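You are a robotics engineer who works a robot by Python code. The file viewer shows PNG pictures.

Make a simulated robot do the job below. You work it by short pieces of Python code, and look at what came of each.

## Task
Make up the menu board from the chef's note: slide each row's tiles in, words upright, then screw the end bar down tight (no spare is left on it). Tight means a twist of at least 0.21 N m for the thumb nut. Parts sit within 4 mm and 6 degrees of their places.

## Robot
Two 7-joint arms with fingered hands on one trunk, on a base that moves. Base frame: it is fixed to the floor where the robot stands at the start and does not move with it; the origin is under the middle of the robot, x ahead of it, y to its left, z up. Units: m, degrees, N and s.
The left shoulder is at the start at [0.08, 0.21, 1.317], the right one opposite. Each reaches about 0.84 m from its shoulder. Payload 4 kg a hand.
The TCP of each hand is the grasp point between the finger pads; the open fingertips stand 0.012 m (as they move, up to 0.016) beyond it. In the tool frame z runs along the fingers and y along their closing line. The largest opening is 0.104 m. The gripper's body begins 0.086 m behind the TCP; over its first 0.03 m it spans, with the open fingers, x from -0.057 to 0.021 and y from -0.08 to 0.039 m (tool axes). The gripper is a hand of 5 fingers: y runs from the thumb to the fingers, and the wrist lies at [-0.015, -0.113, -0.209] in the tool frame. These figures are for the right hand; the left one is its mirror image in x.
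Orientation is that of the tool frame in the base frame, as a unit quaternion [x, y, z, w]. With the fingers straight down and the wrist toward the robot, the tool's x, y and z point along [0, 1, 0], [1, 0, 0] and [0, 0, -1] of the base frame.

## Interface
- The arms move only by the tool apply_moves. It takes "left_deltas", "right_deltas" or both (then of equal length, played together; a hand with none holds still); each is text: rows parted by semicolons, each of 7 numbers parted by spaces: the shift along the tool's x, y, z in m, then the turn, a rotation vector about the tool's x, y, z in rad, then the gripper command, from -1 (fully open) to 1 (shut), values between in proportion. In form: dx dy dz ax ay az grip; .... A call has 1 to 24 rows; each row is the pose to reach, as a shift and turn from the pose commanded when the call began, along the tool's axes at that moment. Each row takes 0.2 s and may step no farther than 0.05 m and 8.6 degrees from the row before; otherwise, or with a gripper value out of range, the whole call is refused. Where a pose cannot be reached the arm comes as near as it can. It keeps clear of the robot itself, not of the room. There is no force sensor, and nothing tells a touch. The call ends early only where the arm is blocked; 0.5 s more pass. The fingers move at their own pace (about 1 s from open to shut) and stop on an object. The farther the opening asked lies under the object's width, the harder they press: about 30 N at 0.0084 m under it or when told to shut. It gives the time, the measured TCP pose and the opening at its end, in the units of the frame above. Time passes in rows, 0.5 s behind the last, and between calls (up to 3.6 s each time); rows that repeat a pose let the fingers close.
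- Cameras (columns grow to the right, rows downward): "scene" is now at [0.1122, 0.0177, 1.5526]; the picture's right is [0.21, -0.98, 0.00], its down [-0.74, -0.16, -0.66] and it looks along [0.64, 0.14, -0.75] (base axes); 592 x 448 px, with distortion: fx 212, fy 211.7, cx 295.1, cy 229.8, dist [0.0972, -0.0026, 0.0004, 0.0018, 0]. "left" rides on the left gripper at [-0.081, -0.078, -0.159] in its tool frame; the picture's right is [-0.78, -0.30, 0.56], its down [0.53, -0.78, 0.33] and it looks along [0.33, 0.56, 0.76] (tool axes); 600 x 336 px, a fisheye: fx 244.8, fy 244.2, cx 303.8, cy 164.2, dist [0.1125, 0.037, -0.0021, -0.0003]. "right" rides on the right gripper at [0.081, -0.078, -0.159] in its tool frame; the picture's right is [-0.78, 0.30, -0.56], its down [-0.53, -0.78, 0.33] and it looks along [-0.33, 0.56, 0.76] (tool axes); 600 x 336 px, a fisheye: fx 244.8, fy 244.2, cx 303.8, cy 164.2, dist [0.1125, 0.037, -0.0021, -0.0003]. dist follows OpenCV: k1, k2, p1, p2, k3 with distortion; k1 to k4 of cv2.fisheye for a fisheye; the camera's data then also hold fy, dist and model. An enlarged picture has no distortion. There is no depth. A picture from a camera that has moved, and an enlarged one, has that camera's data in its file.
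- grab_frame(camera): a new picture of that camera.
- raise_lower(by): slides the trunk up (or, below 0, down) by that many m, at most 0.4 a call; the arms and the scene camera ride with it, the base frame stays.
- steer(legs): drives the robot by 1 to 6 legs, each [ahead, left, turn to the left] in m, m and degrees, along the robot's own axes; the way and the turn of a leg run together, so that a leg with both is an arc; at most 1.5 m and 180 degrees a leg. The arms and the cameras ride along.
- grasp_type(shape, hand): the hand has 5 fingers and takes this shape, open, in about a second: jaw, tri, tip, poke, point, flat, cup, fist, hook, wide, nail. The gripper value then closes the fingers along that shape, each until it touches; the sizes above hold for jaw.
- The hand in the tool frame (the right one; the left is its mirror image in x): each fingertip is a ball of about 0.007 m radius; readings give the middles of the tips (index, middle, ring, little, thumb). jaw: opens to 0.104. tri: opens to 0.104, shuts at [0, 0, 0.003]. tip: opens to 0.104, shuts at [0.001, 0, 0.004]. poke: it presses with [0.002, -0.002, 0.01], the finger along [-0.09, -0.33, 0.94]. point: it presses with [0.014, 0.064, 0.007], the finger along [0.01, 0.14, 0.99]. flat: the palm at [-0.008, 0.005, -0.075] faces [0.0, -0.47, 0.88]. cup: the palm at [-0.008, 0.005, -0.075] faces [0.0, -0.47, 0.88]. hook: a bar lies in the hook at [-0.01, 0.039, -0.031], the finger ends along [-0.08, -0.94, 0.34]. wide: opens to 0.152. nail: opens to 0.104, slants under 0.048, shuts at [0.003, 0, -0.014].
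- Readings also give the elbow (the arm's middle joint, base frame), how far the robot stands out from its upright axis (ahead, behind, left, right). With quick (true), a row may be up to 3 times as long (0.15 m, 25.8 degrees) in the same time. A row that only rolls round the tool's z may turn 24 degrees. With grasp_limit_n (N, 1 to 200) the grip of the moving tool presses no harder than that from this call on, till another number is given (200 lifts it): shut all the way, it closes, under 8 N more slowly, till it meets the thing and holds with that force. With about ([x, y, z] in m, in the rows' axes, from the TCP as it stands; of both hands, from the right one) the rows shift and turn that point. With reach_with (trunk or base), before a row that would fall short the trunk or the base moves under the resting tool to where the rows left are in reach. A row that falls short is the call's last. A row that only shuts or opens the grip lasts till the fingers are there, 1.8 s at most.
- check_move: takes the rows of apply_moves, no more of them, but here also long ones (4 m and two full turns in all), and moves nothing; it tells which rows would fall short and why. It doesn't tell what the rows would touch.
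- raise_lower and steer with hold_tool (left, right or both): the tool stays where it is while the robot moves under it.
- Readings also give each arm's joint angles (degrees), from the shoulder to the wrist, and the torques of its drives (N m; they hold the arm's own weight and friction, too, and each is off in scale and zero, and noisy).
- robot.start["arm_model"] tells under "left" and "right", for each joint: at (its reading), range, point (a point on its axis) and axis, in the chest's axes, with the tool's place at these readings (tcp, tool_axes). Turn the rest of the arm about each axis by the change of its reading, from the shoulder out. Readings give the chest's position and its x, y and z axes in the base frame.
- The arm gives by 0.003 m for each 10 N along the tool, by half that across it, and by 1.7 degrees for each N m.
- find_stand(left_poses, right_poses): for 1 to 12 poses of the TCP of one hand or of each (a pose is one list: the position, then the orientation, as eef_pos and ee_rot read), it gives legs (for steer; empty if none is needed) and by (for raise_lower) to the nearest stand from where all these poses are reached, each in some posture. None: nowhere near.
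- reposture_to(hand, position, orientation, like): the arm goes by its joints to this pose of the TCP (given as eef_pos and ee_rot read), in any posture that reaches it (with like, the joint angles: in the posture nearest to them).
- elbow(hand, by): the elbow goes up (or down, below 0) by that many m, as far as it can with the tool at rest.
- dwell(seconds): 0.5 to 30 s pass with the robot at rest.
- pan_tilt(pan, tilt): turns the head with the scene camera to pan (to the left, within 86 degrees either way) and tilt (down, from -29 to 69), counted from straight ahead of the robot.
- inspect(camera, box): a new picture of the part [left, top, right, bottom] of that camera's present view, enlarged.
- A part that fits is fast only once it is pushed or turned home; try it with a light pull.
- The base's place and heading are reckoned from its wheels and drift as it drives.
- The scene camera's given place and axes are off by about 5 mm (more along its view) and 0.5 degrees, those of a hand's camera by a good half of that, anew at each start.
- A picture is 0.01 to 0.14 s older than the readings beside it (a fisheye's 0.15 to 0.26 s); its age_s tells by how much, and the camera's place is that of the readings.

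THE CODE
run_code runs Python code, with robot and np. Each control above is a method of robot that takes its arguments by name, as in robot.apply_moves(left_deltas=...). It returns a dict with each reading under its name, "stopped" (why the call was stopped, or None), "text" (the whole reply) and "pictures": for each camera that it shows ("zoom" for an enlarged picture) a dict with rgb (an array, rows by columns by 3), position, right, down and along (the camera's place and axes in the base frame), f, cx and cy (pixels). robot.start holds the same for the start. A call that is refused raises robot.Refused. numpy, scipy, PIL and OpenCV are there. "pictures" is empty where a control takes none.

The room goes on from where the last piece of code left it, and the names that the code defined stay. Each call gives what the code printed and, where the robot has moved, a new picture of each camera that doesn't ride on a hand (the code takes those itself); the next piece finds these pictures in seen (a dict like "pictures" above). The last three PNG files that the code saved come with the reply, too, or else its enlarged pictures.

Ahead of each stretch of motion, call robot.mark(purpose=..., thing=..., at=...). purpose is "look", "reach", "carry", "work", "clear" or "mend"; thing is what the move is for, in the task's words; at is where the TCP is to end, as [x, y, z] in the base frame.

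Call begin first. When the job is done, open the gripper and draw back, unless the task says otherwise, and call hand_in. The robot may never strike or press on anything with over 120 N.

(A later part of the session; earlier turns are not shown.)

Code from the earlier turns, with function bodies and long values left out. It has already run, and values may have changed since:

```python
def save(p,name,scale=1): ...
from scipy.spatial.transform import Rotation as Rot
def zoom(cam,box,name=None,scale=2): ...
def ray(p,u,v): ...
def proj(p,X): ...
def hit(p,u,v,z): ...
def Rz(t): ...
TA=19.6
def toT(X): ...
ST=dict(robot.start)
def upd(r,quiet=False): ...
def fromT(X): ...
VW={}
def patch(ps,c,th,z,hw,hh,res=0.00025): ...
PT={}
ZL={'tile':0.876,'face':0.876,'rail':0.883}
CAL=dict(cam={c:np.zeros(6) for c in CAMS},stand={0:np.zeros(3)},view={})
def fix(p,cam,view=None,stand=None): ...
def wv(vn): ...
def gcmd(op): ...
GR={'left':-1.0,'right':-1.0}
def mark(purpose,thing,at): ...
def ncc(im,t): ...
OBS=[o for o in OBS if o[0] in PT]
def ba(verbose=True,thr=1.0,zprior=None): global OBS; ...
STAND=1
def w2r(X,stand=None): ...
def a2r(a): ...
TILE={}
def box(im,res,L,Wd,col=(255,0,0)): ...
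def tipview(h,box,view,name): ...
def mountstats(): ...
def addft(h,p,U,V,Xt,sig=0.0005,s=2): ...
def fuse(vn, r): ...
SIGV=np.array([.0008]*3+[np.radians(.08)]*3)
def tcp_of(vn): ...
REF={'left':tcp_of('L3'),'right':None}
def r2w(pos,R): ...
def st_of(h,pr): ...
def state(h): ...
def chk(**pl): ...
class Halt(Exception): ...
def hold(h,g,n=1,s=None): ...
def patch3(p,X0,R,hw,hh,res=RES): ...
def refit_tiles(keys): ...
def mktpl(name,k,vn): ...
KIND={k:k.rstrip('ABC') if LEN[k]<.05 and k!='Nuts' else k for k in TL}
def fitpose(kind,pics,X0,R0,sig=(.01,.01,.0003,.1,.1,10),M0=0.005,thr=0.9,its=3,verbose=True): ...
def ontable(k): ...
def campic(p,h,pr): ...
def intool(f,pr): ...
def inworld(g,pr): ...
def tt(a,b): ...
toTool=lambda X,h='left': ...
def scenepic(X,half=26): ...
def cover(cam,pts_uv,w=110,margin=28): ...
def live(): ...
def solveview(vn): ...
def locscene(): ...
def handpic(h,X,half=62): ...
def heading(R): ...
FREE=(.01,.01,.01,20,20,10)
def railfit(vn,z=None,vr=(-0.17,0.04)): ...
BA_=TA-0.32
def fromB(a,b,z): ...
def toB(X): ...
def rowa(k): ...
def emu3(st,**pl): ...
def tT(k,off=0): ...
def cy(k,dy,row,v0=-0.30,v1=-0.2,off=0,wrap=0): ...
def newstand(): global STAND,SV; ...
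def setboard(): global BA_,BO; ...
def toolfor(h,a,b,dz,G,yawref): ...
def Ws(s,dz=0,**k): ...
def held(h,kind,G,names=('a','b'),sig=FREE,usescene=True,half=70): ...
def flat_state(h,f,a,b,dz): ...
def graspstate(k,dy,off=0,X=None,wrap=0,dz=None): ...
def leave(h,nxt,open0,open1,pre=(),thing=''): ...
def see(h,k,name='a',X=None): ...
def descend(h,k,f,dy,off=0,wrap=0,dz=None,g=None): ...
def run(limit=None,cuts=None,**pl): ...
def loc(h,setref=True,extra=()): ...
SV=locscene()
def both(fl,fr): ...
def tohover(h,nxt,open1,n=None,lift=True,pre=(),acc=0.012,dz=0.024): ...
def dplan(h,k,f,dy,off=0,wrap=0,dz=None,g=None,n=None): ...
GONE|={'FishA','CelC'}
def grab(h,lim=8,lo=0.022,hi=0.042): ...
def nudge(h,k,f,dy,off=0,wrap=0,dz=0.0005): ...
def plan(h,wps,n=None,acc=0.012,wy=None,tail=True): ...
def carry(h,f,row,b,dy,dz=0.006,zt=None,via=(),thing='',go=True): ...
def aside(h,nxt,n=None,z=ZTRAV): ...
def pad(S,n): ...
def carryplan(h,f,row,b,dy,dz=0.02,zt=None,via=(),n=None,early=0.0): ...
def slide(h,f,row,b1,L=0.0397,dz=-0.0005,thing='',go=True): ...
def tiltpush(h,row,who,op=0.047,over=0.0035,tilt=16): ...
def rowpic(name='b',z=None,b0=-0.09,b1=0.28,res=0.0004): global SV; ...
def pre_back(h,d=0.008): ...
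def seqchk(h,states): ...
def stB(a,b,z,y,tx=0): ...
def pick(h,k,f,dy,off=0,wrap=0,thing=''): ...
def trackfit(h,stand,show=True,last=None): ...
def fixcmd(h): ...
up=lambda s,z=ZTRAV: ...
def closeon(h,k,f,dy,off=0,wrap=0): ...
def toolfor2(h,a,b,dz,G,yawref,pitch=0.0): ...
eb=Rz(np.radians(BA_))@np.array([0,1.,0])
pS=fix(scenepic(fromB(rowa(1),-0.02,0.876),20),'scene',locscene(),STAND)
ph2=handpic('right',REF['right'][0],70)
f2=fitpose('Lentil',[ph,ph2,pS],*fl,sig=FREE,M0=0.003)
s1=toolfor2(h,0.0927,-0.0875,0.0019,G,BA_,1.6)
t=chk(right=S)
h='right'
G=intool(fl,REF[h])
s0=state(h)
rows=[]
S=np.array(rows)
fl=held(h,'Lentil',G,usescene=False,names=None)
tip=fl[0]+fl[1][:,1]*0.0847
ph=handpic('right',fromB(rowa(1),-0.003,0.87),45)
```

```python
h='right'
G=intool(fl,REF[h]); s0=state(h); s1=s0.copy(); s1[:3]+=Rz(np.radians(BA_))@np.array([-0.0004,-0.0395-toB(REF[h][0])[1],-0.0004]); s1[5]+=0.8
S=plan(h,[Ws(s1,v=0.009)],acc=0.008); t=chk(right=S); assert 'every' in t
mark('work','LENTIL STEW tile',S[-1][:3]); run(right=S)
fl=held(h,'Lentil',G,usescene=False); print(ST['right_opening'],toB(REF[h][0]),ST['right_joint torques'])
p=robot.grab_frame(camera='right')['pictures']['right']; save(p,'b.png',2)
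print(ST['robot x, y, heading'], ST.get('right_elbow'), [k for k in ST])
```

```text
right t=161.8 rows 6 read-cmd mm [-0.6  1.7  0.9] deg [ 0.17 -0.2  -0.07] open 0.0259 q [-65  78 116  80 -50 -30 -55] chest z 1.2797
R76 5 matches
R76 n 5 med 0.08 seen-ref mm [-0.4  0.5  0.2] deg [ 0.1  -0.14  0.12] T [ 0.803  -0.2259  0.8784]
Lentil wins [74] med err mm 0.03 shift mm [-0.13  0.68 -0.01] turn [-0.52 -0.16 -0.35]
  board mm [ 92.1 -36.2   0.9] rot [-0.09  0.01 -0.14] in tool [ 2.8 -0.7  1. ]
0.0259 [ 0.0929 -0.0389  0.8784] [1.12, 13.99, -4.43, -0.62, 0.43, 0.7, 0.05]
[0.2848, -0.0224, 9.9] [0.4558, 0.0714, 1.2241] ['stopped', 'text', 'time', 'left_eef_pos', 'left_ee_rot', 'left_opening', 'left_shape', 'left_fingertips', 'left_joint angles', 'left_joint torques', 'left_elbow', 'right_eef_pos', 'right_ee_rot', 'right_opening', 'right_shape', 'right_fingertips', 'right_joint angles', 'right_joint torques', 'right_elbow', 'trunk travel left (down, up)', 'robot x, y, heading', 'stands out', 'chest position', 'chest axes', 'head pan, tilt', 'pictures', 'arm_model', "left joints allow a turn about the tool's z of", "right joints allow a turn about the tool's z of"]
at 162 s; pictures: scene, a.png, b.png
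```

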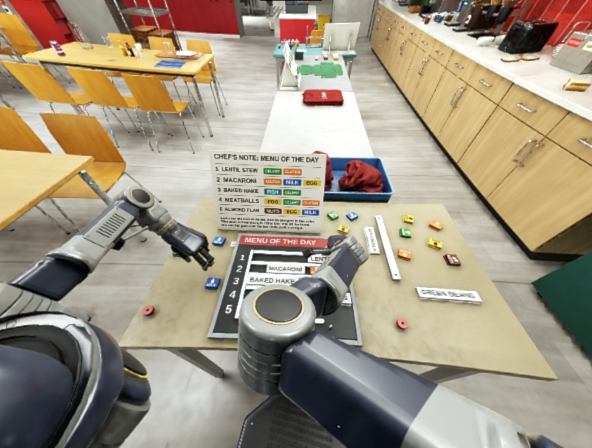

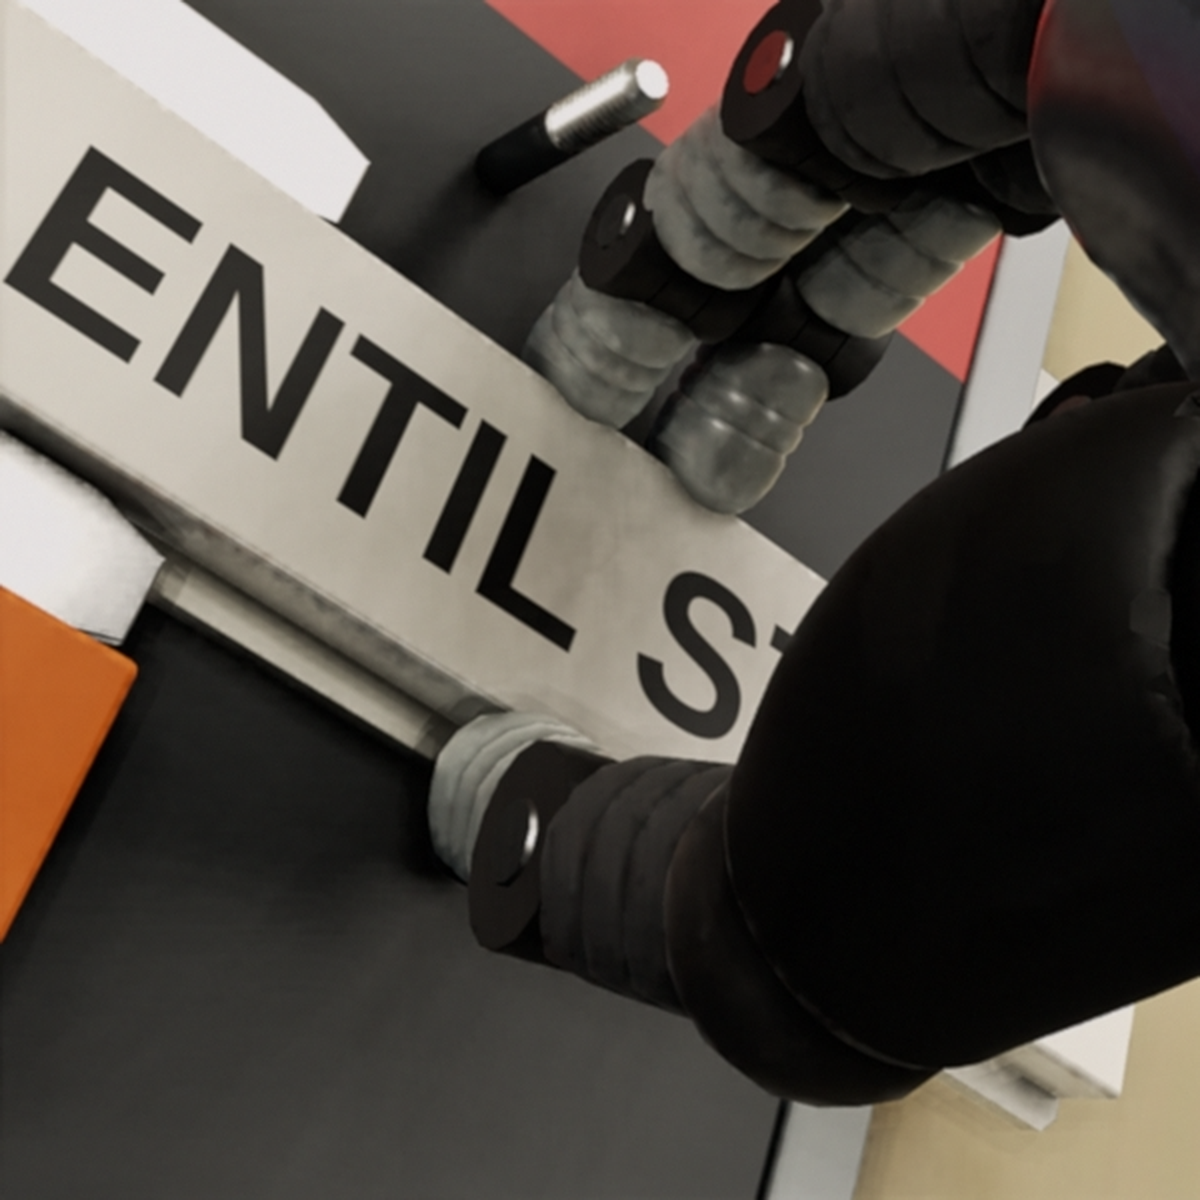

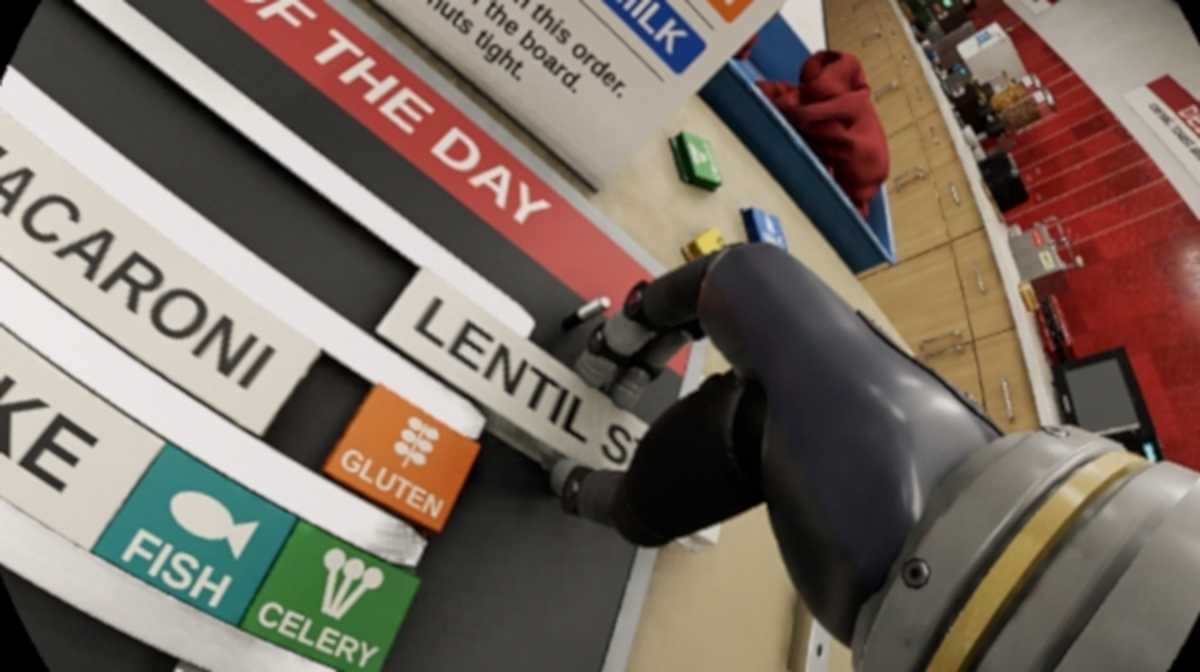

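```python
def Tt(k): t=TILE[k]; c=toT(np.r_[t['c'],0]); return c[0],c[1],t['th']-TA
def PB(row,b,z,y): X=toT(fromB(rowa(row),b,z)); return (X[0],X[1],z,y)
def job(k,py,row,dy,b0,b1):
    u,v,th=Tt(k); return [(u,v,0.918,py),(u,v,0.8626,py),(u,v,0.918,py),PB(row,b0,0.918,dy),PB(row,b0,0.879,dy),PB(row,b1,0.876,dy),PB(row,b1,0.918,dy)]
J={'CelA-1':job('CelA',36.1,1,-90,-0.167,0.018),'GluB-1':job('GluB',71.5,1,-90,-0.05,-0.011),'GluA-1':job('GluA',47.7,1,90,-0.05,-0.011),
   'MilkA-2':job('MilkA',32.1,2,0,-0.04,-0.012),'EggA-2':job('EggA',65.9,2,-90,-0.07,-0.011),'EggC-2':job('EggC',65,2,-90,-0.07,-0.011),
   'EggB-4':job('EggB',-21,4,90,-0.125,0.018),'EggC-4':job('EggC',-115,4,90,-0.125,0.018),'EggC-4m':job('EggC',65,4,-90,-0.133,0.018),'CelB-4':job('CelB',-8.3,4,90,-0.045,0.018),'GluA-4':job('GluA',47.7,4,90,-0.045,-0.011),
   'GluB-4':job('GluB',-108.5,4,90,-0.045,-0.011),'GluB-4m':job('GluB',71.5,4,-90,-0.05,-0.011),'Flan-5':job('Flan',89.5,5,0,-0.08,-0.038),'Nuts-5':job('Nuts',-0.3,5,90,-0.135,0.018),'EggB-5':job('EggB',-21,5,90,-0.045,0.018),'EggC-5m':job('EggC',65,5,-90,-0.05,0.018)}
for st in ((0.32,-0.265,4),(0.32,-0.32,10)):
    print(st)
    for n,p in J.items(): print('  ',n,emu3(st,right=p)[:200])
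```

```text
(0.32, -0.265, 4)
   CelA-1 every row is in reach
   GluB-1 every row is in reach
   GluA-1 right hand would fall short: row 1, 2, 3 (row 1: joint 4 at its end (1 is at the shoulder); short by 0.011 m and 1.0 degrees; another posture of the arm reaches the last pose; with reach_wit
   MilkA-2 every row is in reach
   EggA-2 every row is in reach
   EggC-2 every row is in reach
   EggB-4 every row is in reach
   EggC-4 right hand would fall short: row 7 (row 7: the arm would meet the robot's body; short by 0.021 m and 0.0 degrees; another posture of the arm reaches the last pose; with reach_with the robot 
   EggC-4m every row is in reach
   CelB-4 every row is in reach
   GluA-4 right hand would fall short: row 1, 2, 3 (row 1: joint 4 at its end (1 is at the shoulder); short by 0.011 m and 1.0 degrees; another posture of the arm reaches the last pose; with reach_wit
   GluB-4 right hand would fall short: row 7 (row 7: the arm would meet the robot's body; short by 0.008 m and 0.0 degrees; another posture of the arm reaches the last pose; with reach_with the robot 
   GluB-4m every row is in reach
   Flan-5 every row is in reach
   Nuts-5 every row is in reach
   EggB-5 every row is in reach
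   EggC-5m every row is in reach
(0.32, -0.32, 10)
   CelA-1 right hand would fall short: row 6 (row 6: joint 4 at its end (1 is at the shoulder); short by 0.008 m and 0.0 degrees; another posture of the arm reaches the last pose; with reach_with the 
   GluB-1 every row is in reach
   GluA-1 every row is in reach
   MilkA-2 every row is in reach
   EggA-2 every row is in reach
   EggC-2 every row is in reach
   EggB-4 every row is in reach
   EggC-4 right hand would fall short: row 7 (row 7: the arm would meet the robot's body; short by 0.023 m and 0.0 degrees; another posture of the arm reaches the last pose; with reach_with the robot 
   EggC-4m every row is in reach
   CelB-4 every row is in reach
   GluA-4 every row is in reach
   GluB-4 right hand would fall short: row 4 (row 4: the arm would meet the robot's body; short by 0.016 m and 8.0 degrees; another posture of the arm reaches the last pose; with reach_with the robot 
   GluB-4m every row is in reach
   Flan-5 every row is in reach
   Nuts-5 every row is in reach
   EggB-5 every row is in reach
   EggC-5m every row is in reach
at 162 s; pictures: scene
```

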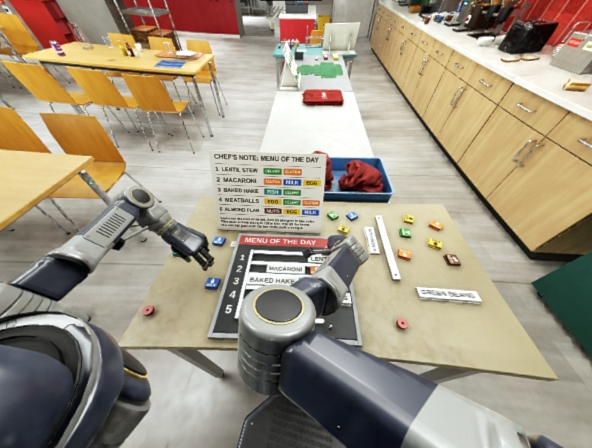

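```python
JL={'MilkC-5':job('MilkC',-93.5,5,-90,-0.05,-0.011)}
J['CelA-1']=job('CelA',36.1,1,-90,-0.167,0.012)
for st in ((0.325,-0.29,6),(0.33,-0.285,6),(0.335,-0.28,4)):
    print(st)
    for n in ('CelA-1','GluA-1','MilkA-2','EggA-2','EggB-4','CelB-4','GluB-4m','Flan-5','Nuts-5','EggC-5m'):
        t=emu3(st,right=J[n]); 
        if 'every' not in t: print('  ',n,t[:200])
    print('  left',emu3(st,left=JL['MilkC-5'],right=[(0.8,-0.55,0.93,0)])[:250])
print(ST['stands out'],ST['trunk travel left (down, up)'])
```

```text
(0.325, -0.29, 6)
   GluA-1 right hand would fall short: row 2 (row 2: joint 4 at its end (1 is at the shoulder); short by 0.01 m and 0.0 degrees; another posture of the arm reaches the last pose; with reach_with the r
  left every row is in reach
(0.33, -0.285, 6)
   GluA-1 right hand would fall short: row 2 (row 2: joint 4 at its end (1 is at the shoulder); short by 0.006 m and 0.0 degrees; another posture of the arm reaches the last pose; with reach_with the 
  left every row is in reach
(0.335, -0.28, 4)
   GluA-1 right hand would fall short: row 2 (row 2: joint 4 at its end (1 is at the shoulder); short by 0.01 m and 0.0 degrees; another posture of the arm reaches the last pose; with reach_with the r
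  left every row is in reach
[0.611, 0.27, 0.575, 0.293] [-0.652, 0.188]
at 162 s; pictures: scene
```

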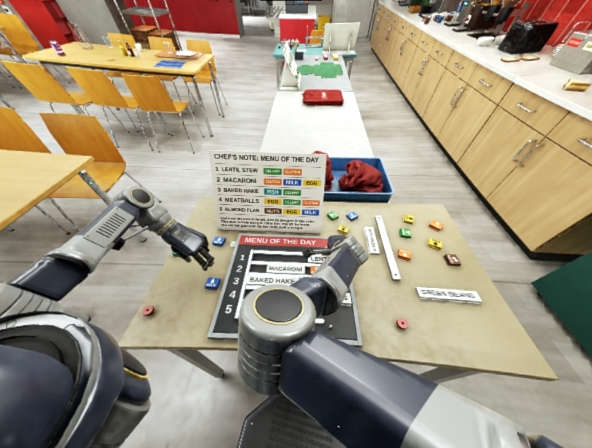

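```python
for st in ((0.335,-0.295,8),(0.34,-0.295,7),(0.335,-0.305,8),(0.345,-0.30,7)):
    print(st)
    for n in ('CelA-1','GluA-1','MilkA-2','EggA-2','EggB-4','CelB-4','GluB-4m','Flan-5','Nuts-5','EggC-5m'):
        t=emu3(st,right=J[n]); 
        if 'every' not in t: print('  ',n,t[:200])
    print('  left',emu3(st,left=JL['MilkC-5'],right=[(0.8,-0.55,0.93,0)])[:250])
```

```text
(0.335, -0.295, 8)
  left every row is in reach
(0.34, -0.295, 7)
  left every row is in reach
(0.335, -0.305, 8)
  left every row is in reach
(0.345, -0.3, 7)
  left every row is in reach
at 162 s; pictures: scene
```

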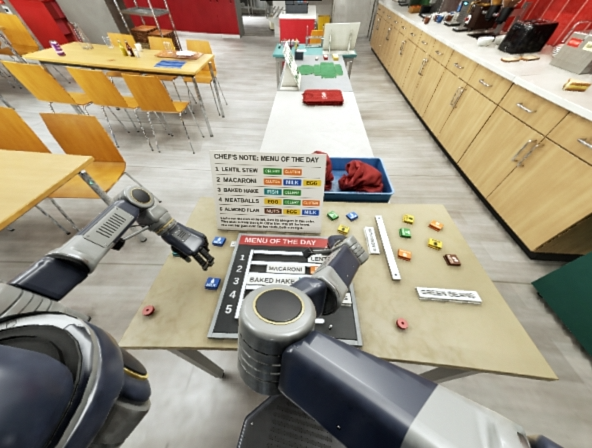

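```python
h='right'
o=hold(h,gcmd(0.041)); g=GR[h]; GR[h]=gcmd(0.041); s=state(h); up=s.copy(); up[2]=0.925; up[4:6]=0
e=up.copy(); e[:3]=fromT([0.81,-0.27,0.935]); e[3]=TA+17
S=np.vstack([o,plan(h,[Ws(up,r=0.012,v=0.03),Ws(e)])]); GR[h]=g
t=chk(right=S); print(len(S),t); assert 'every' in t
mark('clear','LENTIL STEW tile',S[-1][:3]); run(right=S)
loc('right')
print(CAL['stand'], ST['robot x, y, heading'])
```

```text
9 every row is in reach
right t=164.6 rows 9 read-cmd mm [-0.5  1.3  1. ] deg [-0.    0.05 -0.41] open 0.0399 q [-54  82 109  84 -45 -55 -77] chest z 1.2801
R77 6 matches
R77 n 4 med 0.24 seen-ref mm [ 0.2  0.8 -0.1] deg [-0.72  0.02 -0.02] T [ 0.8105 -0.2693  0.9349]
{0: array([-0., -0., -0.]), 1: array([0.0036, 0.0033, 0.0005]), 2: array([0.002 , 0.0002, 0.0015])} [0.2848, -0.0224, 9.9]
at 165 s; pictures: scene, 1408_zoom.png, 1409_zoom.png, 1410_zoom.png
```

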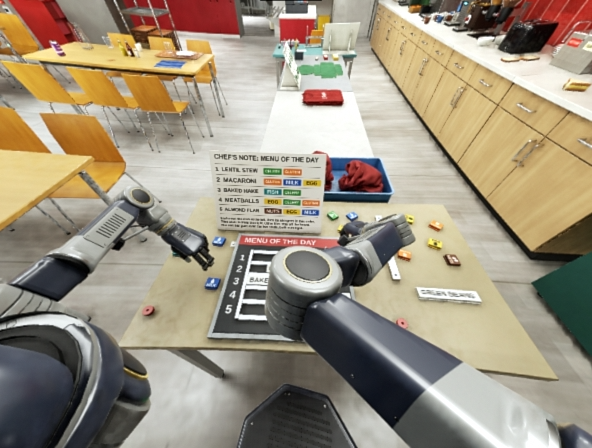

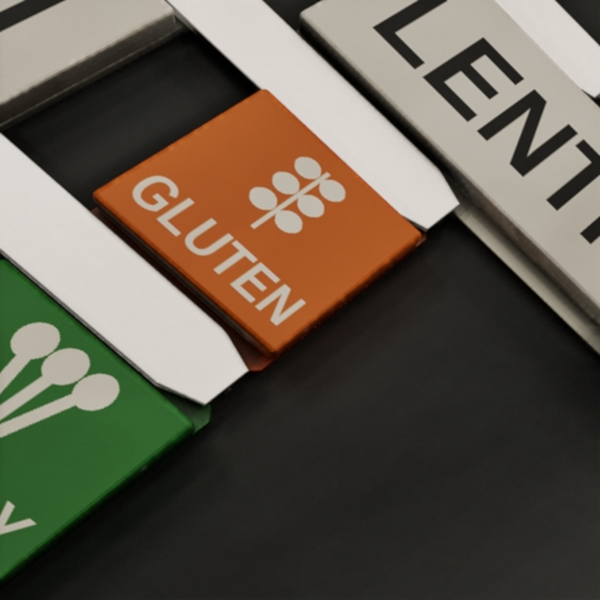

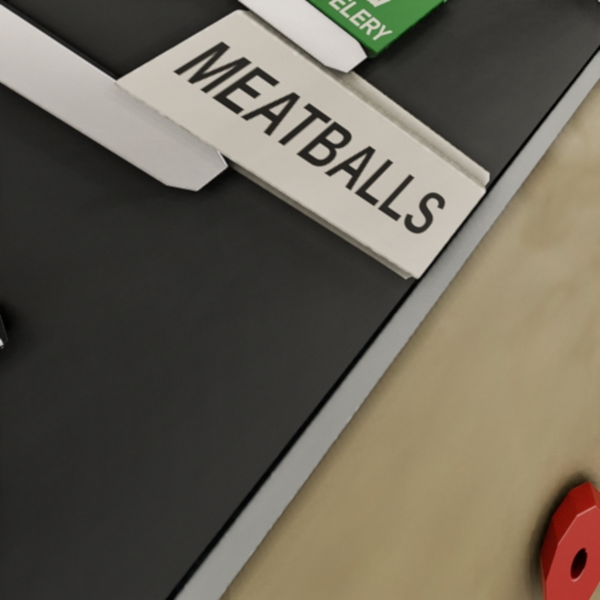

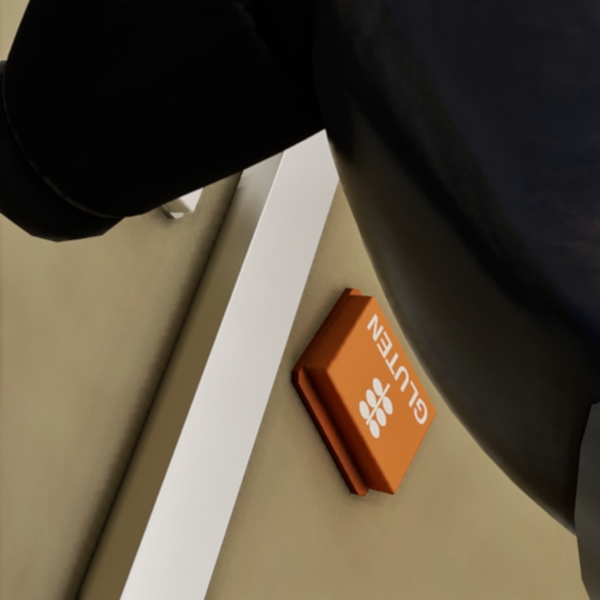

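```python
r=upd(robot.grasp_type(shape='tip',hand='right')); GR['right']=-1.0
def robT():
    x,y,hd=ST['robot x, y, heading']; p,R=r2w(np.array([x,y,0]),Rz(np.radians(hd))); return np.r_[toT(p)[:2],heading(R)-TA]
def legto(u,v,hd):
    c=robT(); d=Rz(np.radians(-c[2]-(hd-c[2])/2))@np.array([u-c[0],v-c[1],0]); return [round(float(d[0]),4),round(float(d[1]),4),round(float(hd-c[2]),2)]
lg=legto(0.338,-0.30,7.5); print(robT(),lg)
mark('reach','CELERY tile',fromT([0.9,-0.28,0.935]))
r=upd(robot.steer(legs=[lg])); print(r['text'][:300]); print(robT())
newstand(); print(robT(),CAL['stand'][STAND])
```

```text
[ 0.2628 -0.1168 -9.6136] [0.0785, -0.1818, 17.11]
time: 167.7
left_eef_pos: [0.6001, 0.3902, 0.919]
left_ee_rot: [0.986, 0.165, 0.0, -0.001]
left_opening: 0.052
left_shape: tri
left_fingertips: [[-0.0085, 0.0334, 0.004], [0.0089, 0.0342, 0.0032], [0.0248, -0.0067, -0.0553], [0.0364, -0.0077, -0.062], [0.0003, -0.0344, 0.003]]
left_joint angles: [70
[ 0.3386 -0.2958  7.9864]
S78 15 matches
S78 15 matches
L79 10 matches
L79 n 8 med 0.08 seen-ref mm [-0.4 -0.   0.3] deg [ 0.07 -0.04 -0.05] T [0.697  0.1636 0.9193]
R80 4 matches
R80 n 4 med 0.06 seen-ref mm [-1.6 -0.5 -2.4] deg [-0.06 -0.01  0.1 ] T [ 0.9064 -0.2839  0.9347]
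rms mm 0.1 883 ft [-0.1  1.  -0.1 -0.1 -0.1  0.   0.1 -0.3  0. ]
scene [-6.8 -3.9  5. ] [-0.03  0.06 -0.03] sd [0.3 0.4 0.5] [0.02 0.02 0.02]
left [-2.6  1.7  5. ] [-0.06 -0.26 -0.04] sd [0.3 0.2 0.4] [0.02 0.02 0.02]
right [ 2.3 -2.4  1.2] [-0.06 -0.04  0.34] sd [0.3 0.2 0.4] [0.02 0.02 0.02]
stand {0: array([-0.,  0., -0.]), 1: array([3.3, 2.3, 0.6]), 2: array([ 2.2, -1.4,  1.3]), 3: array([ 3.7, -4.9,  4.8])}
{'tile': 0.8623, 'face': 0.8643, 'rail': 0.8714} [0.0005 0.0005 0.0005]
R77 [-0.1 -1.   0.8] [0.   0.02 0.1 ]
S78 [0.  0.3 0.4] [ 0.   -0.03  0.04]
L79 [-0.4 -0.6  0.1] [-0.01  0.08 -0.09]
R80 [-1.6  0.2  1.4] [ 0.01 -0.08  0.04]
[ 0.3395 -0.3001  8.1729] [ 0.0037 -0.0049  0.0048]
at 168 s; pictures: scene, 1439_zoom.png, 1440_zoom.png, 1441_zoom.png
```

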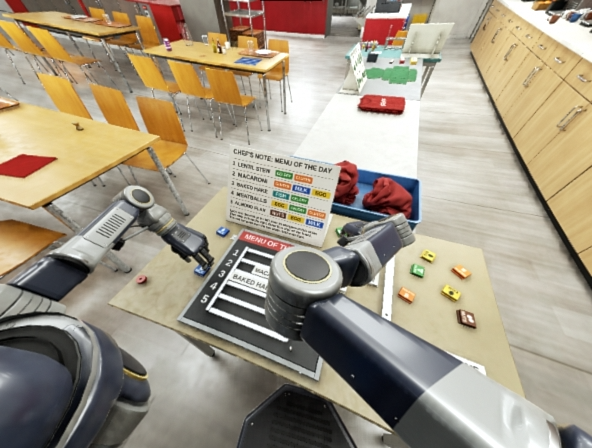

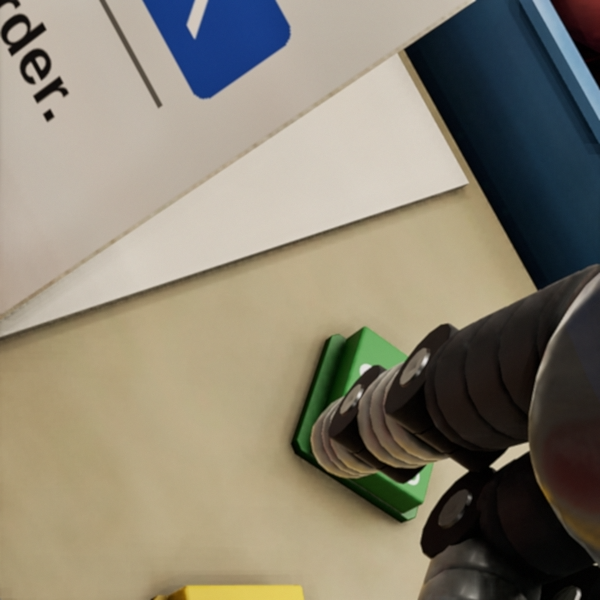

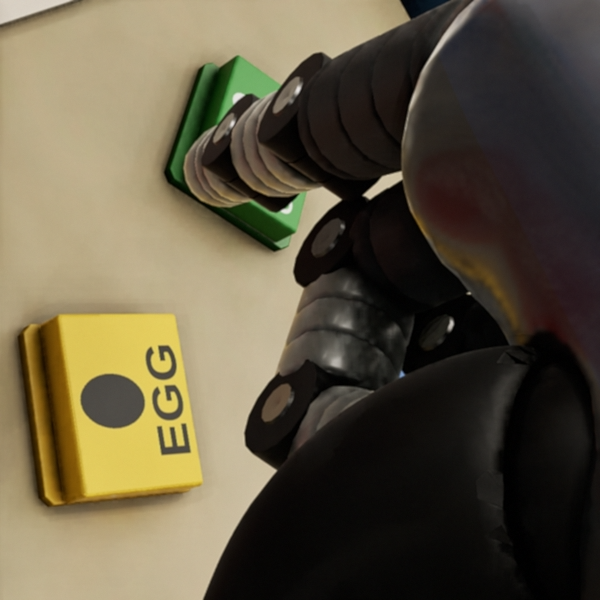

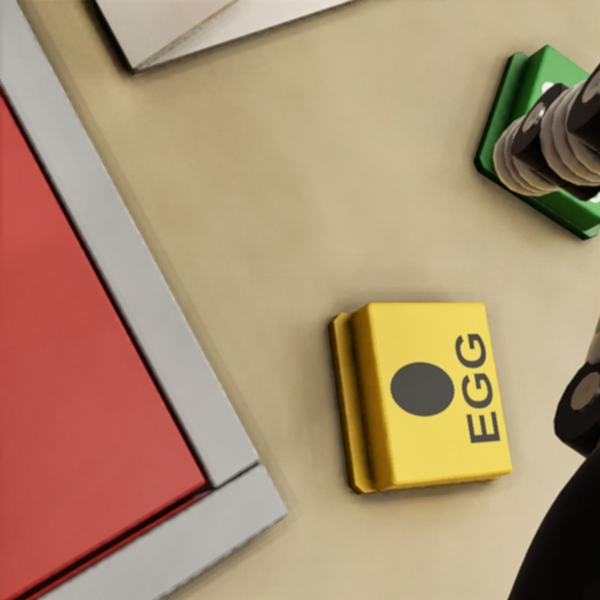

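```python
loc('right')
pr=campic(robot.grab_frame(camera='right')['pictures']['right'],'right',REF['right']); save(pr,'a.png',2)
pS=fix(zoom('scene',[300,150,440,260]),'scene',SV,STAND); save(pS,'b.png',2)
k=list(PT)[0]; print(k,{a:(b if not hasattr(b,'shape') or b.size<5 else b.shape) for a,b in PT[k].items()}); print(live())
```

```text
R81 4 matches
R81 n 4 med 0.05 seen-ref mm [ 0.  -0.   0.1] deg [-0.    0.   -0.01] T [ 0.9064 -0.284   0.9348]
MilkB {'c': array([0.7463, 0.4738]), 'th': 8.600000000000001, 'hw': 0.015, 'hh': 0.011, 'lev': 'tile', 'tpl': (88, 120, 3), 'ref': 'S2', 'xy': array([0.7604, 0.4876])}
['MilkB', 'MilkC', 'FishB', 'CelA', 'MilkA', 'EggA', 'Nuts', 'Beans-1', 'Beans1', 'Flan-1', 'Flan1', 'EggB', 'CelB', 'GluA', 'EggC', 'GluB', 'd0', 'd1', 'd2', 'd3', 'd4', 't0', 't1', 't2', 't3', 't4', 'e0', 'e1', 'e2', 'e3', 'e4', 'e5']
at 168 s; pictures: a.png, b.png
```

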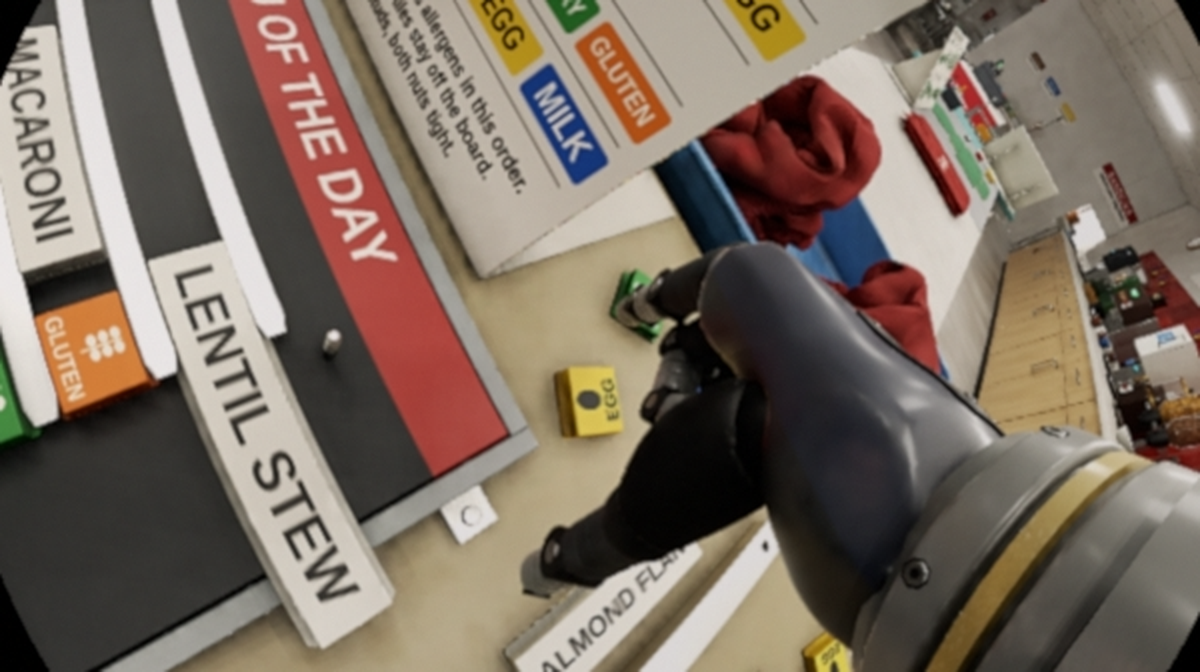

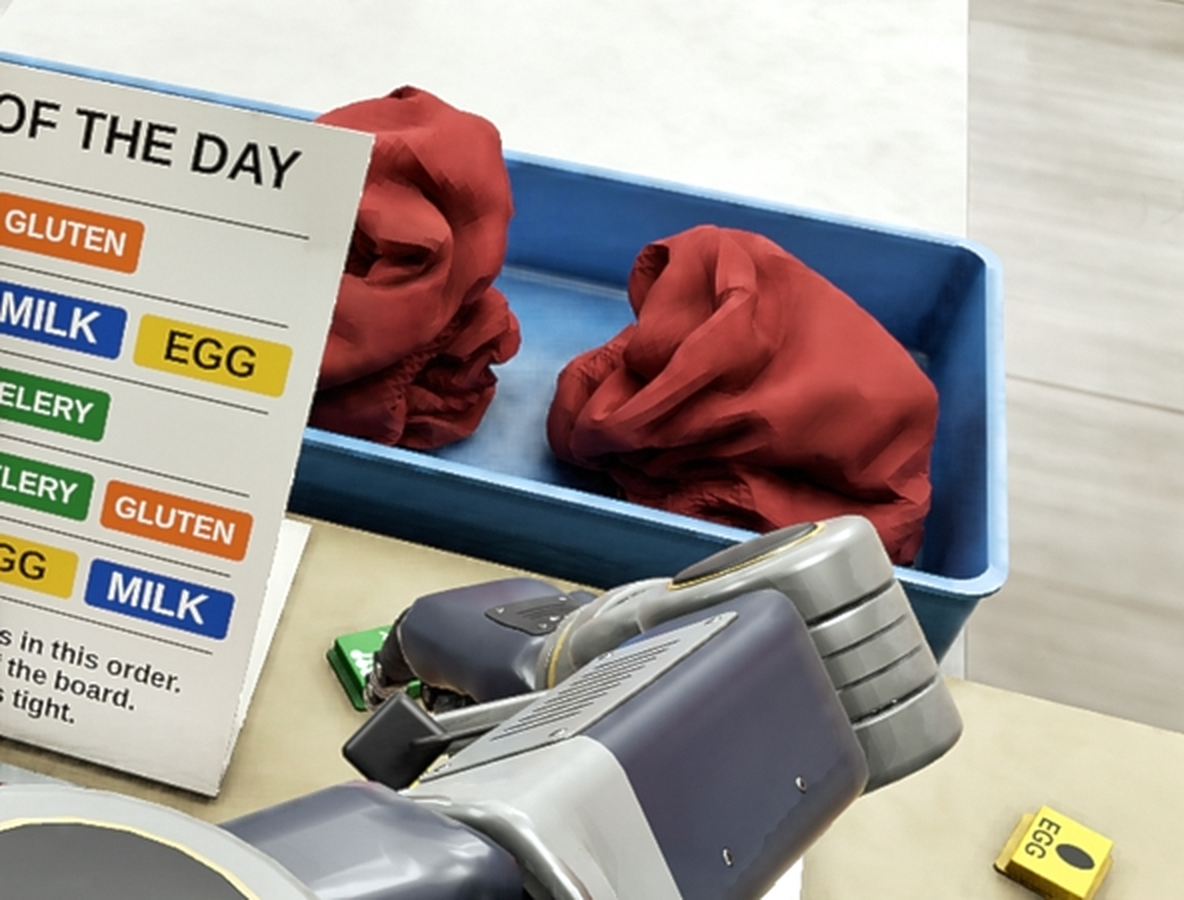

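```python
print('bottom corner',toT(hit(pr,483/2,279/2,0.85)),toT(hit(pS,216/2,797/2,0.85)))
print('base back corner',toT(hit(pr,678/2,215/2,0.853)),toT(hit(pS,310/2,524/2,0.853)))
print('table far edge',toT(hit(pS,450/2,556/2,0.85)),toT(hit(pS,1100/2,714/2,0.85)))
# the right edge lies in the plane v=-0.19 ?
def hitv(p,u,v,vv):
    o,d=ray(p,u,v); o=toT(o); d=toT(d); return o+d*(vv-o[1])/d[1]
for vv in (-0.18,-0.19): print(vv,hitv(pS,377/2,134/2,vv),hitv(pr,930/2,3/2,vv),hitv(pr,650/2,168/2,vv))
print(SIGV)
print({k:(toB(np.r_[PT[k]['xy'],0])[:2].round(3),PT[k]['hw'],PT[k]['hh'],PT[k]['lev']) for k in live() if k[0] in 'dte'})
```

```text
bottom corner [ 0.9423 -0.1896  0.85  ] [ 0.9418 -0.1902  0.85  ]
base back corner [ 1.1332 -0.1911  0.853 ] [ 1.1307 -0.1906  0.853 ]
table far edge [ 1.1355 -0.2651  0.85  ] [ 1.1359 -0.5822  0.85  ]
-0.18 [ 1.2045 -0.18    1.043 ] [ 1.1262 -0.18    1.0853] [ 1.0287 -0.18    0.9283]
-0.19 [ 1.1083 -0.19    1.1029] [ 1.0849 -0.19    1.0865] [ 0.9998 -0.19    0.9493]
[0.0008 0.0008 0.0008 0.0014 0.0014 0.0014]
{'d0': (array([0.091, 0.285]), 0.014, 0.017, 'face'), 'd1': (array([0.046, 0.285]), 0.014, 0.017, 'face'), 'd2': (array([-0.   ,  0.285]), 0.014, 0.017, 'face'), 'd3': (array([-0.046,  0.285]), 0.014, 0.017, 'face'), 'd4': (array([-0.091,  0.285]), 0.014, 0.017, 'face'), 't0': (array([0.172, 0.274]), 0.022, 0.015, 'face'), 't1': (array([0.173, 0.213]), 0.022, 0.015, 'face'), 't2': (array([0.173, 0.152]), 0.022, 0.015, 'face'), 't3': (array([0.173, 0.091]), 0.022, 0.015, 'face'), 't4': (array([0.174, 0.035]), 0.022, 0.015, 'face'), 'e0': (array([0.117, 0.003]), 0.012, 0.011, 'rail'), 'e1': (array([0.071, 0.003]), 0.012, 0.011, 'rail'), 'e2': (array([0.018, 0.   ]), 0.012, 0.011, 'rail'), 'e3': (array([-0.029,  0.   ]), 0.012, 0.011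, 'rail'), 'e4': (array([-0.075,  0.   ]), 0.012, 0.011, 'rail'), 'e5': (array([-0.121,  0.   ]), 0.012, 0.011, 'rail')}
at 168 s; pictures: none, as the robot has not moved
```

```python
ZL['top']=ZL['face']+0.012; FIXED=set()
_ba0=ba
def ba(**k):
    global OBS
    keep=[o for o in OBS if o[0] in FIXED]; OBS=[o for o in OBS if o[0] not in FIXED]; _ba0(**k); OBS=OBS+keep; ZL['top']=ZL['face']+0.012
def addlm(name,a,b,lev,hw=0.015,hh=0.011,since=47,M=0.003,show=None):
    c=fromB(a,b,0)[:2]; z=ZL[lev]; C=[]
    for vn in VW:
        if int(''.join(ch for ch in vn if ch.isdigit()) or 0)<since or sum(o[1]==vn for o in OBS)<4: continue
        ps=wv(vn); cor=np.array([fromB(a+i*(hh+M),b+j*(hw+M),z) for i in (-1,1) for j in (-1,1)])
        ok=[p for p in ps if ((cor-p['position'])@p['along']).min()>0.02 and (proj(p,cor)>0).all() and (proj(p,cor)<p['rgb'].shape[1::-1]).all()]
        if ok: C.append((vn,patch(ok,c,BA_,z,hw+M,hh+M),np.linalg.norm(cor[0]-ok[0]['position'])))
    m=int(round(M/0.00025))
    if len(C)<2: print(name,'too few',len(C)); return
    Sx=np.array([[ncc(q[1],p[1][m:-m,m:-m]) for q in C] for p in C]); sc=(Sx[...,0]>0.93).sum(1)+Sx[...,0].mean(1)*0.5; i=int(np.argmax(sc)); g=Sx[i][Sx[i][:,0]>0.93]
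    d=np.median(g[:,1:],0); print(name,C[i][0],len(g),'of',len(C),'spread mm',(g[:,1:].std(0)/4).round(2))
    if len(g)<2: return
    PT[name]=dict(c=c,th=BA_,hw=hw,hh=hh,lev=lev,tpl=C[i][1][m:-m,m:-m].copy(),xy=c+(Rz(np.radians(BA_))@np.array([-d[0],-d[1],0])*0.00025)[:2]); FIXED.add(name)
for nm,b in (('q0',0.018),('q2',0.0577),('q3',0.11),('q4',0.16),('q5',0.21)): addlm(nm,0,b,'top')
for u,v in ((508,432),(470,515),(432,477)): print(toB(hit(pr,u/2,v/2,ZL['face'])))
```

```text
q0 R61 11 of 14 spread mm [0.31 0.29]
q2 L48 6 of 8 spread mm [0.18 0.27]
q3 R64 6 of 8 spread mm [0.17 0.31]
q4 R65 4 of 5 spread mm [0.14 0.51]
q5 S73 5 of 6 spread mm [0.12 0.57]
[ 0.1944 -0.0854  0.8643]
[ 0.1565 -0.1103  0.8643]
[ 0.1497 -0.0859  0.8643]
at 168 s; pictures: none, as the robot has not moved
```

```python
EXTRA=[fromB(0.194,-0.088,ZL['face']),fromB(0.15,-0.088,ZL['face']),fromB(-0.18,-0.088,ZL['face'])]
_loc1=loc
def loc(h,setref=True,extra=()): return _loc1(h,setref,list(extra)+EXTRA)
h='right'; loc(h)
nxt=graspstate('CelA',-90); print(nxt[3]-TA, state(h)[3]-TA)
via=nxt.copy(); via[:3]=fromT([1.02,-0.275,0.925])
S=plan(h,[Ws(via,g=gcmd(0.054),r=0.02,v=0.035),Ws(nxt,0.024,v=0.018)]); t=chk(right=S); print(len(S),t); assert 'every' in t
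print(np.array([toT(s[:3]) for s in S]).round(3))
mark('reach','CELERY tile',nxt[:3]); run(right=S)
fc=see(h,'CelA')
p=robot.grab_frame(camera='right')['pictures']['right']; save(p,'b.png',2)
```

```text
R82 4 matches
R82 n 4 med 0.05 seen-ref mm [ 0. -0. -0.] deg [-0. -0.  0.] T [ 0.9064 -0.284   0.9348]
36.055661336889806 34.01965256645902
10 every row is in reach
[[ 0.913 -0.283  0.934]
 [ 0.931 -0.282  0.933]
 [ 0.959 -0.28   0.93 ]
 [ 0.99  -0.277  0.928]
 [ 1.012 -0.274  0.924]
 [ 1.025 -0.267  0.915]
 [ 1.032 -0.258  0.903]
 [ 1.038 -0.249  0.892]
 [ 1.041 -0.245  0.887]
 [ 1.041 -0.245  0.887]]
right t=170.7 rows 10 read-cmd mm [0.7 1.7 1.8] deg [-0.08 -0.21 -0.29] open 0.0542 q [-27  74 101  31 -61 -42 -50] chest z 1.2789
R83 3 matches
R83 n 3 med 0.03 seen-ref mm [-0.4  1.3  1. ] deg [-0.17 -0.03 -0.32] T [ 1.0413 -0.2436  0.8876]
Cel wins [30] med err mm 0.02 shift mm [-0.5   0.25 -0.26] turn [ 0.01 -0.01  0.2 ]
  in tool [-1.4 -1.1 25.6]
at 171 s; pictures: scene, a.png, b.png
```

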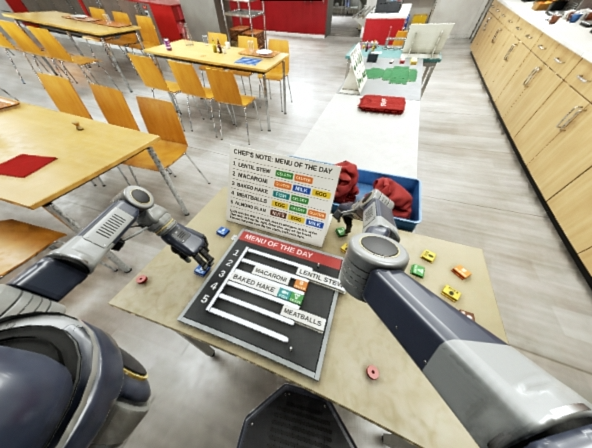

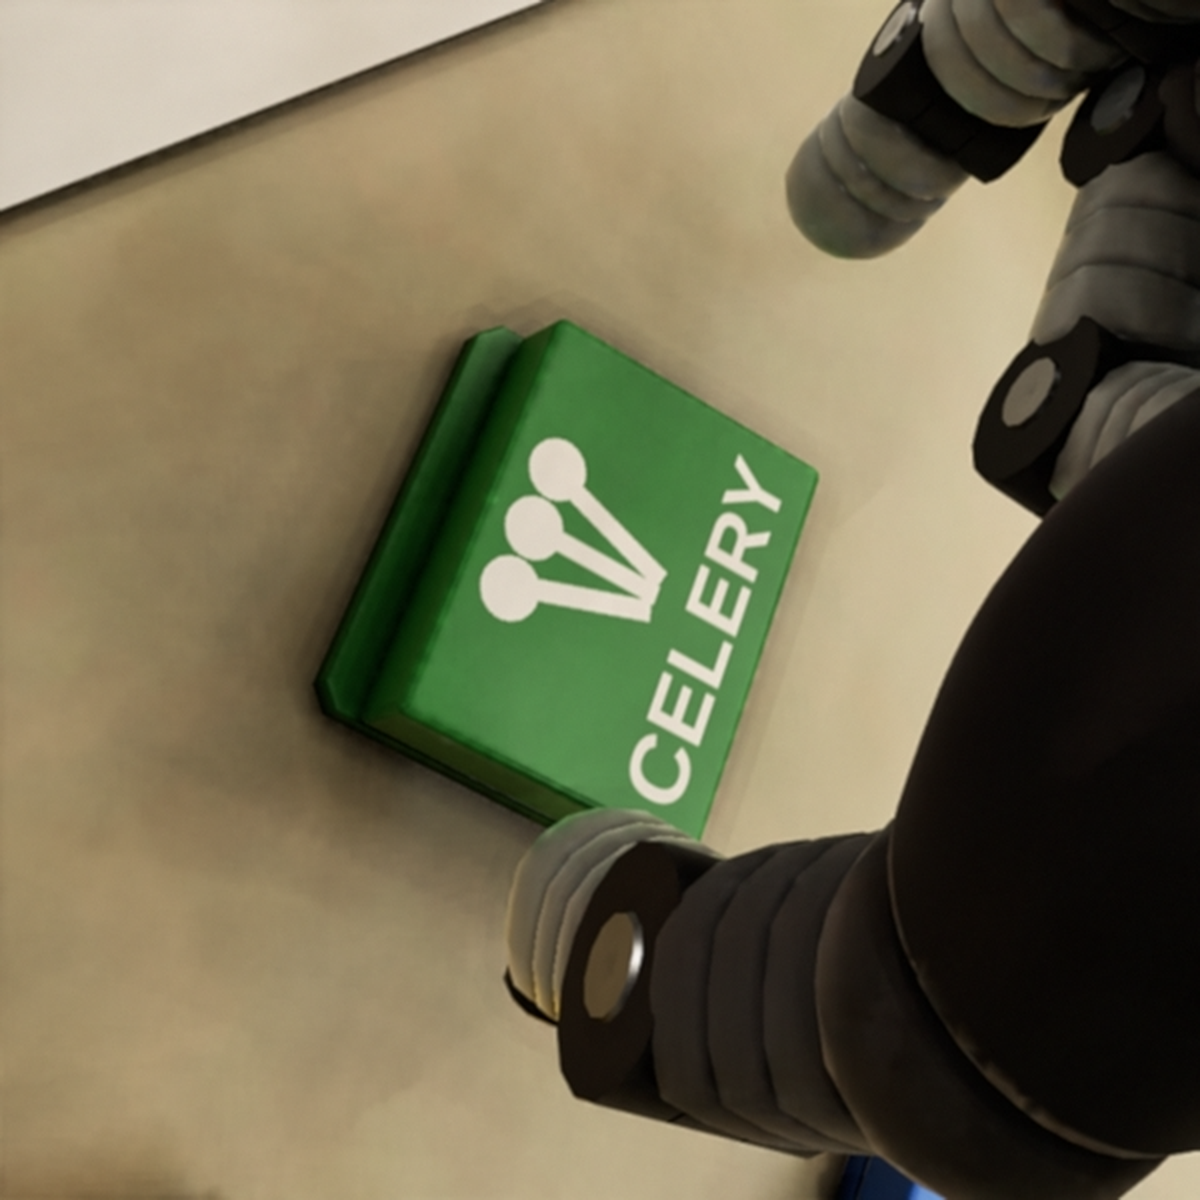

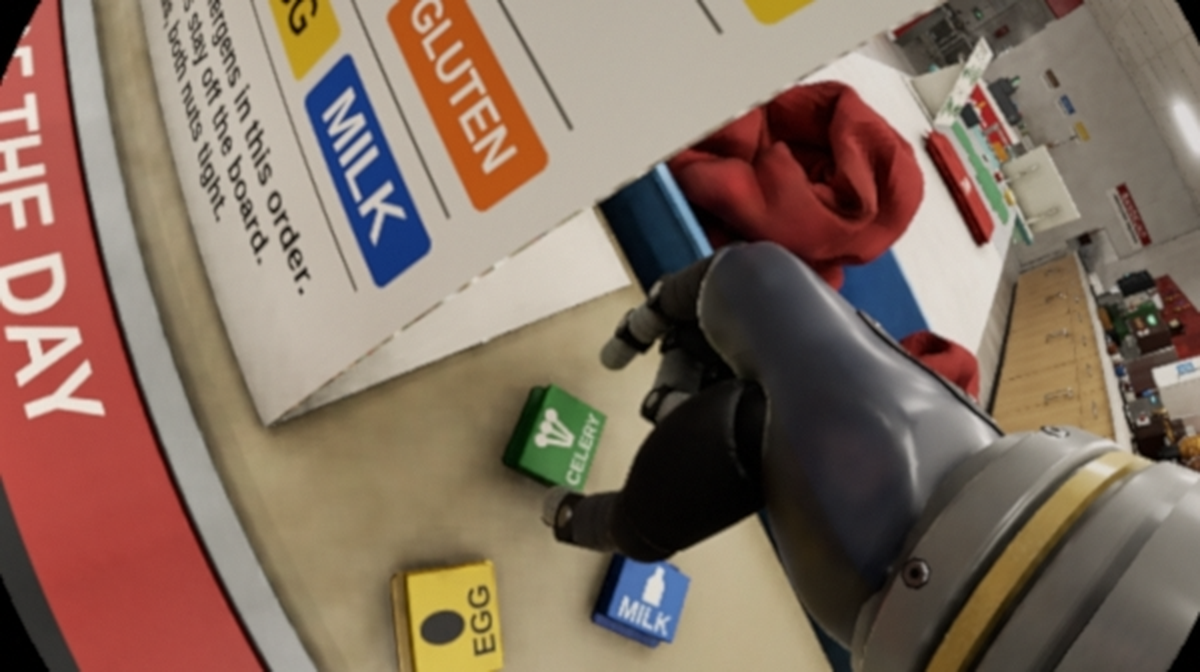

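```python
DZR=0.0010
def pick(h,k,f,dy,off=0,wrap=0,thing=''):
    S=dplan(h,k,f,dy,off,wrap,dz=DZR); t=chk(**{h:S}); assert 'every' in t,t
    mark('reach',thing,S[-1][:3]); run(**{h:S})
    f=see(h,k,None,f); GONE.add(k)
    s=graspstate(k,dy,off,f,wrap,DZR); s[2]+=f[0][2]-ZL['tile']; s[3:]=state(h)[3:]; d=s[:3]-REF[h][0]
    if d[2]<-0.0008 or d[2]>0.0008 or np.linalg.norm(d[:2])>0.0016: S=np.vstack([s,hold(h,1.0,4,s=s)])
    else: S=hold(h,1.0,4)
    run(limit=8,**{h:S}); print(ST[h+'_fingertips'][0],ST[h+'_fingertips'][4])
    f=held(h,KIND[k],intool(f,REF[h]),usescene=False)
    lo,hi=(0.031,0.039) if dy%180!=0 else (0.023,0.032)
    if not lo<ST[h+'_opening']<hi: print('CHECK OPENING')
    return f
fc=pick('right','CelA',fc,-90,thing='CELERY tile')
```

```text
right t=171.9 rows 5 read-cmd mm [ 0.2 -1.   1.5] deg [ 0.12 -0.08  0.14] open 0.0542 q [-24  71 100  26 -60 -40 -50] chest z 1.2789
R84 1 matches
R84 n 1 med 0.02 seen-ref mm [ 0.8 -1.6  2.2] deg [ 0.04 -0.04  0.19] T [ 1.0415 -0.2472  0.8654]
Cel wins [30] med err mm 0.17 shift mm [ 1.47  0.33 -0.76] turn [ 0.03 -0.03 -0.14]
  in tool [ 1.5 -0.3  1.8]
right t=174.1 rows 5 read-cmd mm [ 1.4 -1.   2.2] deg [0.12 0.   0.  ] open 0.0352 q [-24  71 100  26 -60 -40 -50] chest z 1.2789
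[-0.0003, 0.0228, 0.0038] [0.0001, -0.0274, 0.0034]
R85 1 matches
R85 n 1 med 0.03 seen-ref mm [-0.7 -0.6  1. ] deg [ 0.15 -0.04  0.13] T [ 1.0394 -0.2448  0.8633]
Cel wins [30] med err mm 0.02 shift mm [-1.97  0.27 -0.19] turn [-0.2  -0.29  0.84]
  board mm [331.1 -58.  -15.2] rot [  0.28  -0.36 127.24] in tool [-2.  -0.3  1.2]
at 174 s; pictures: scene, a.png
```

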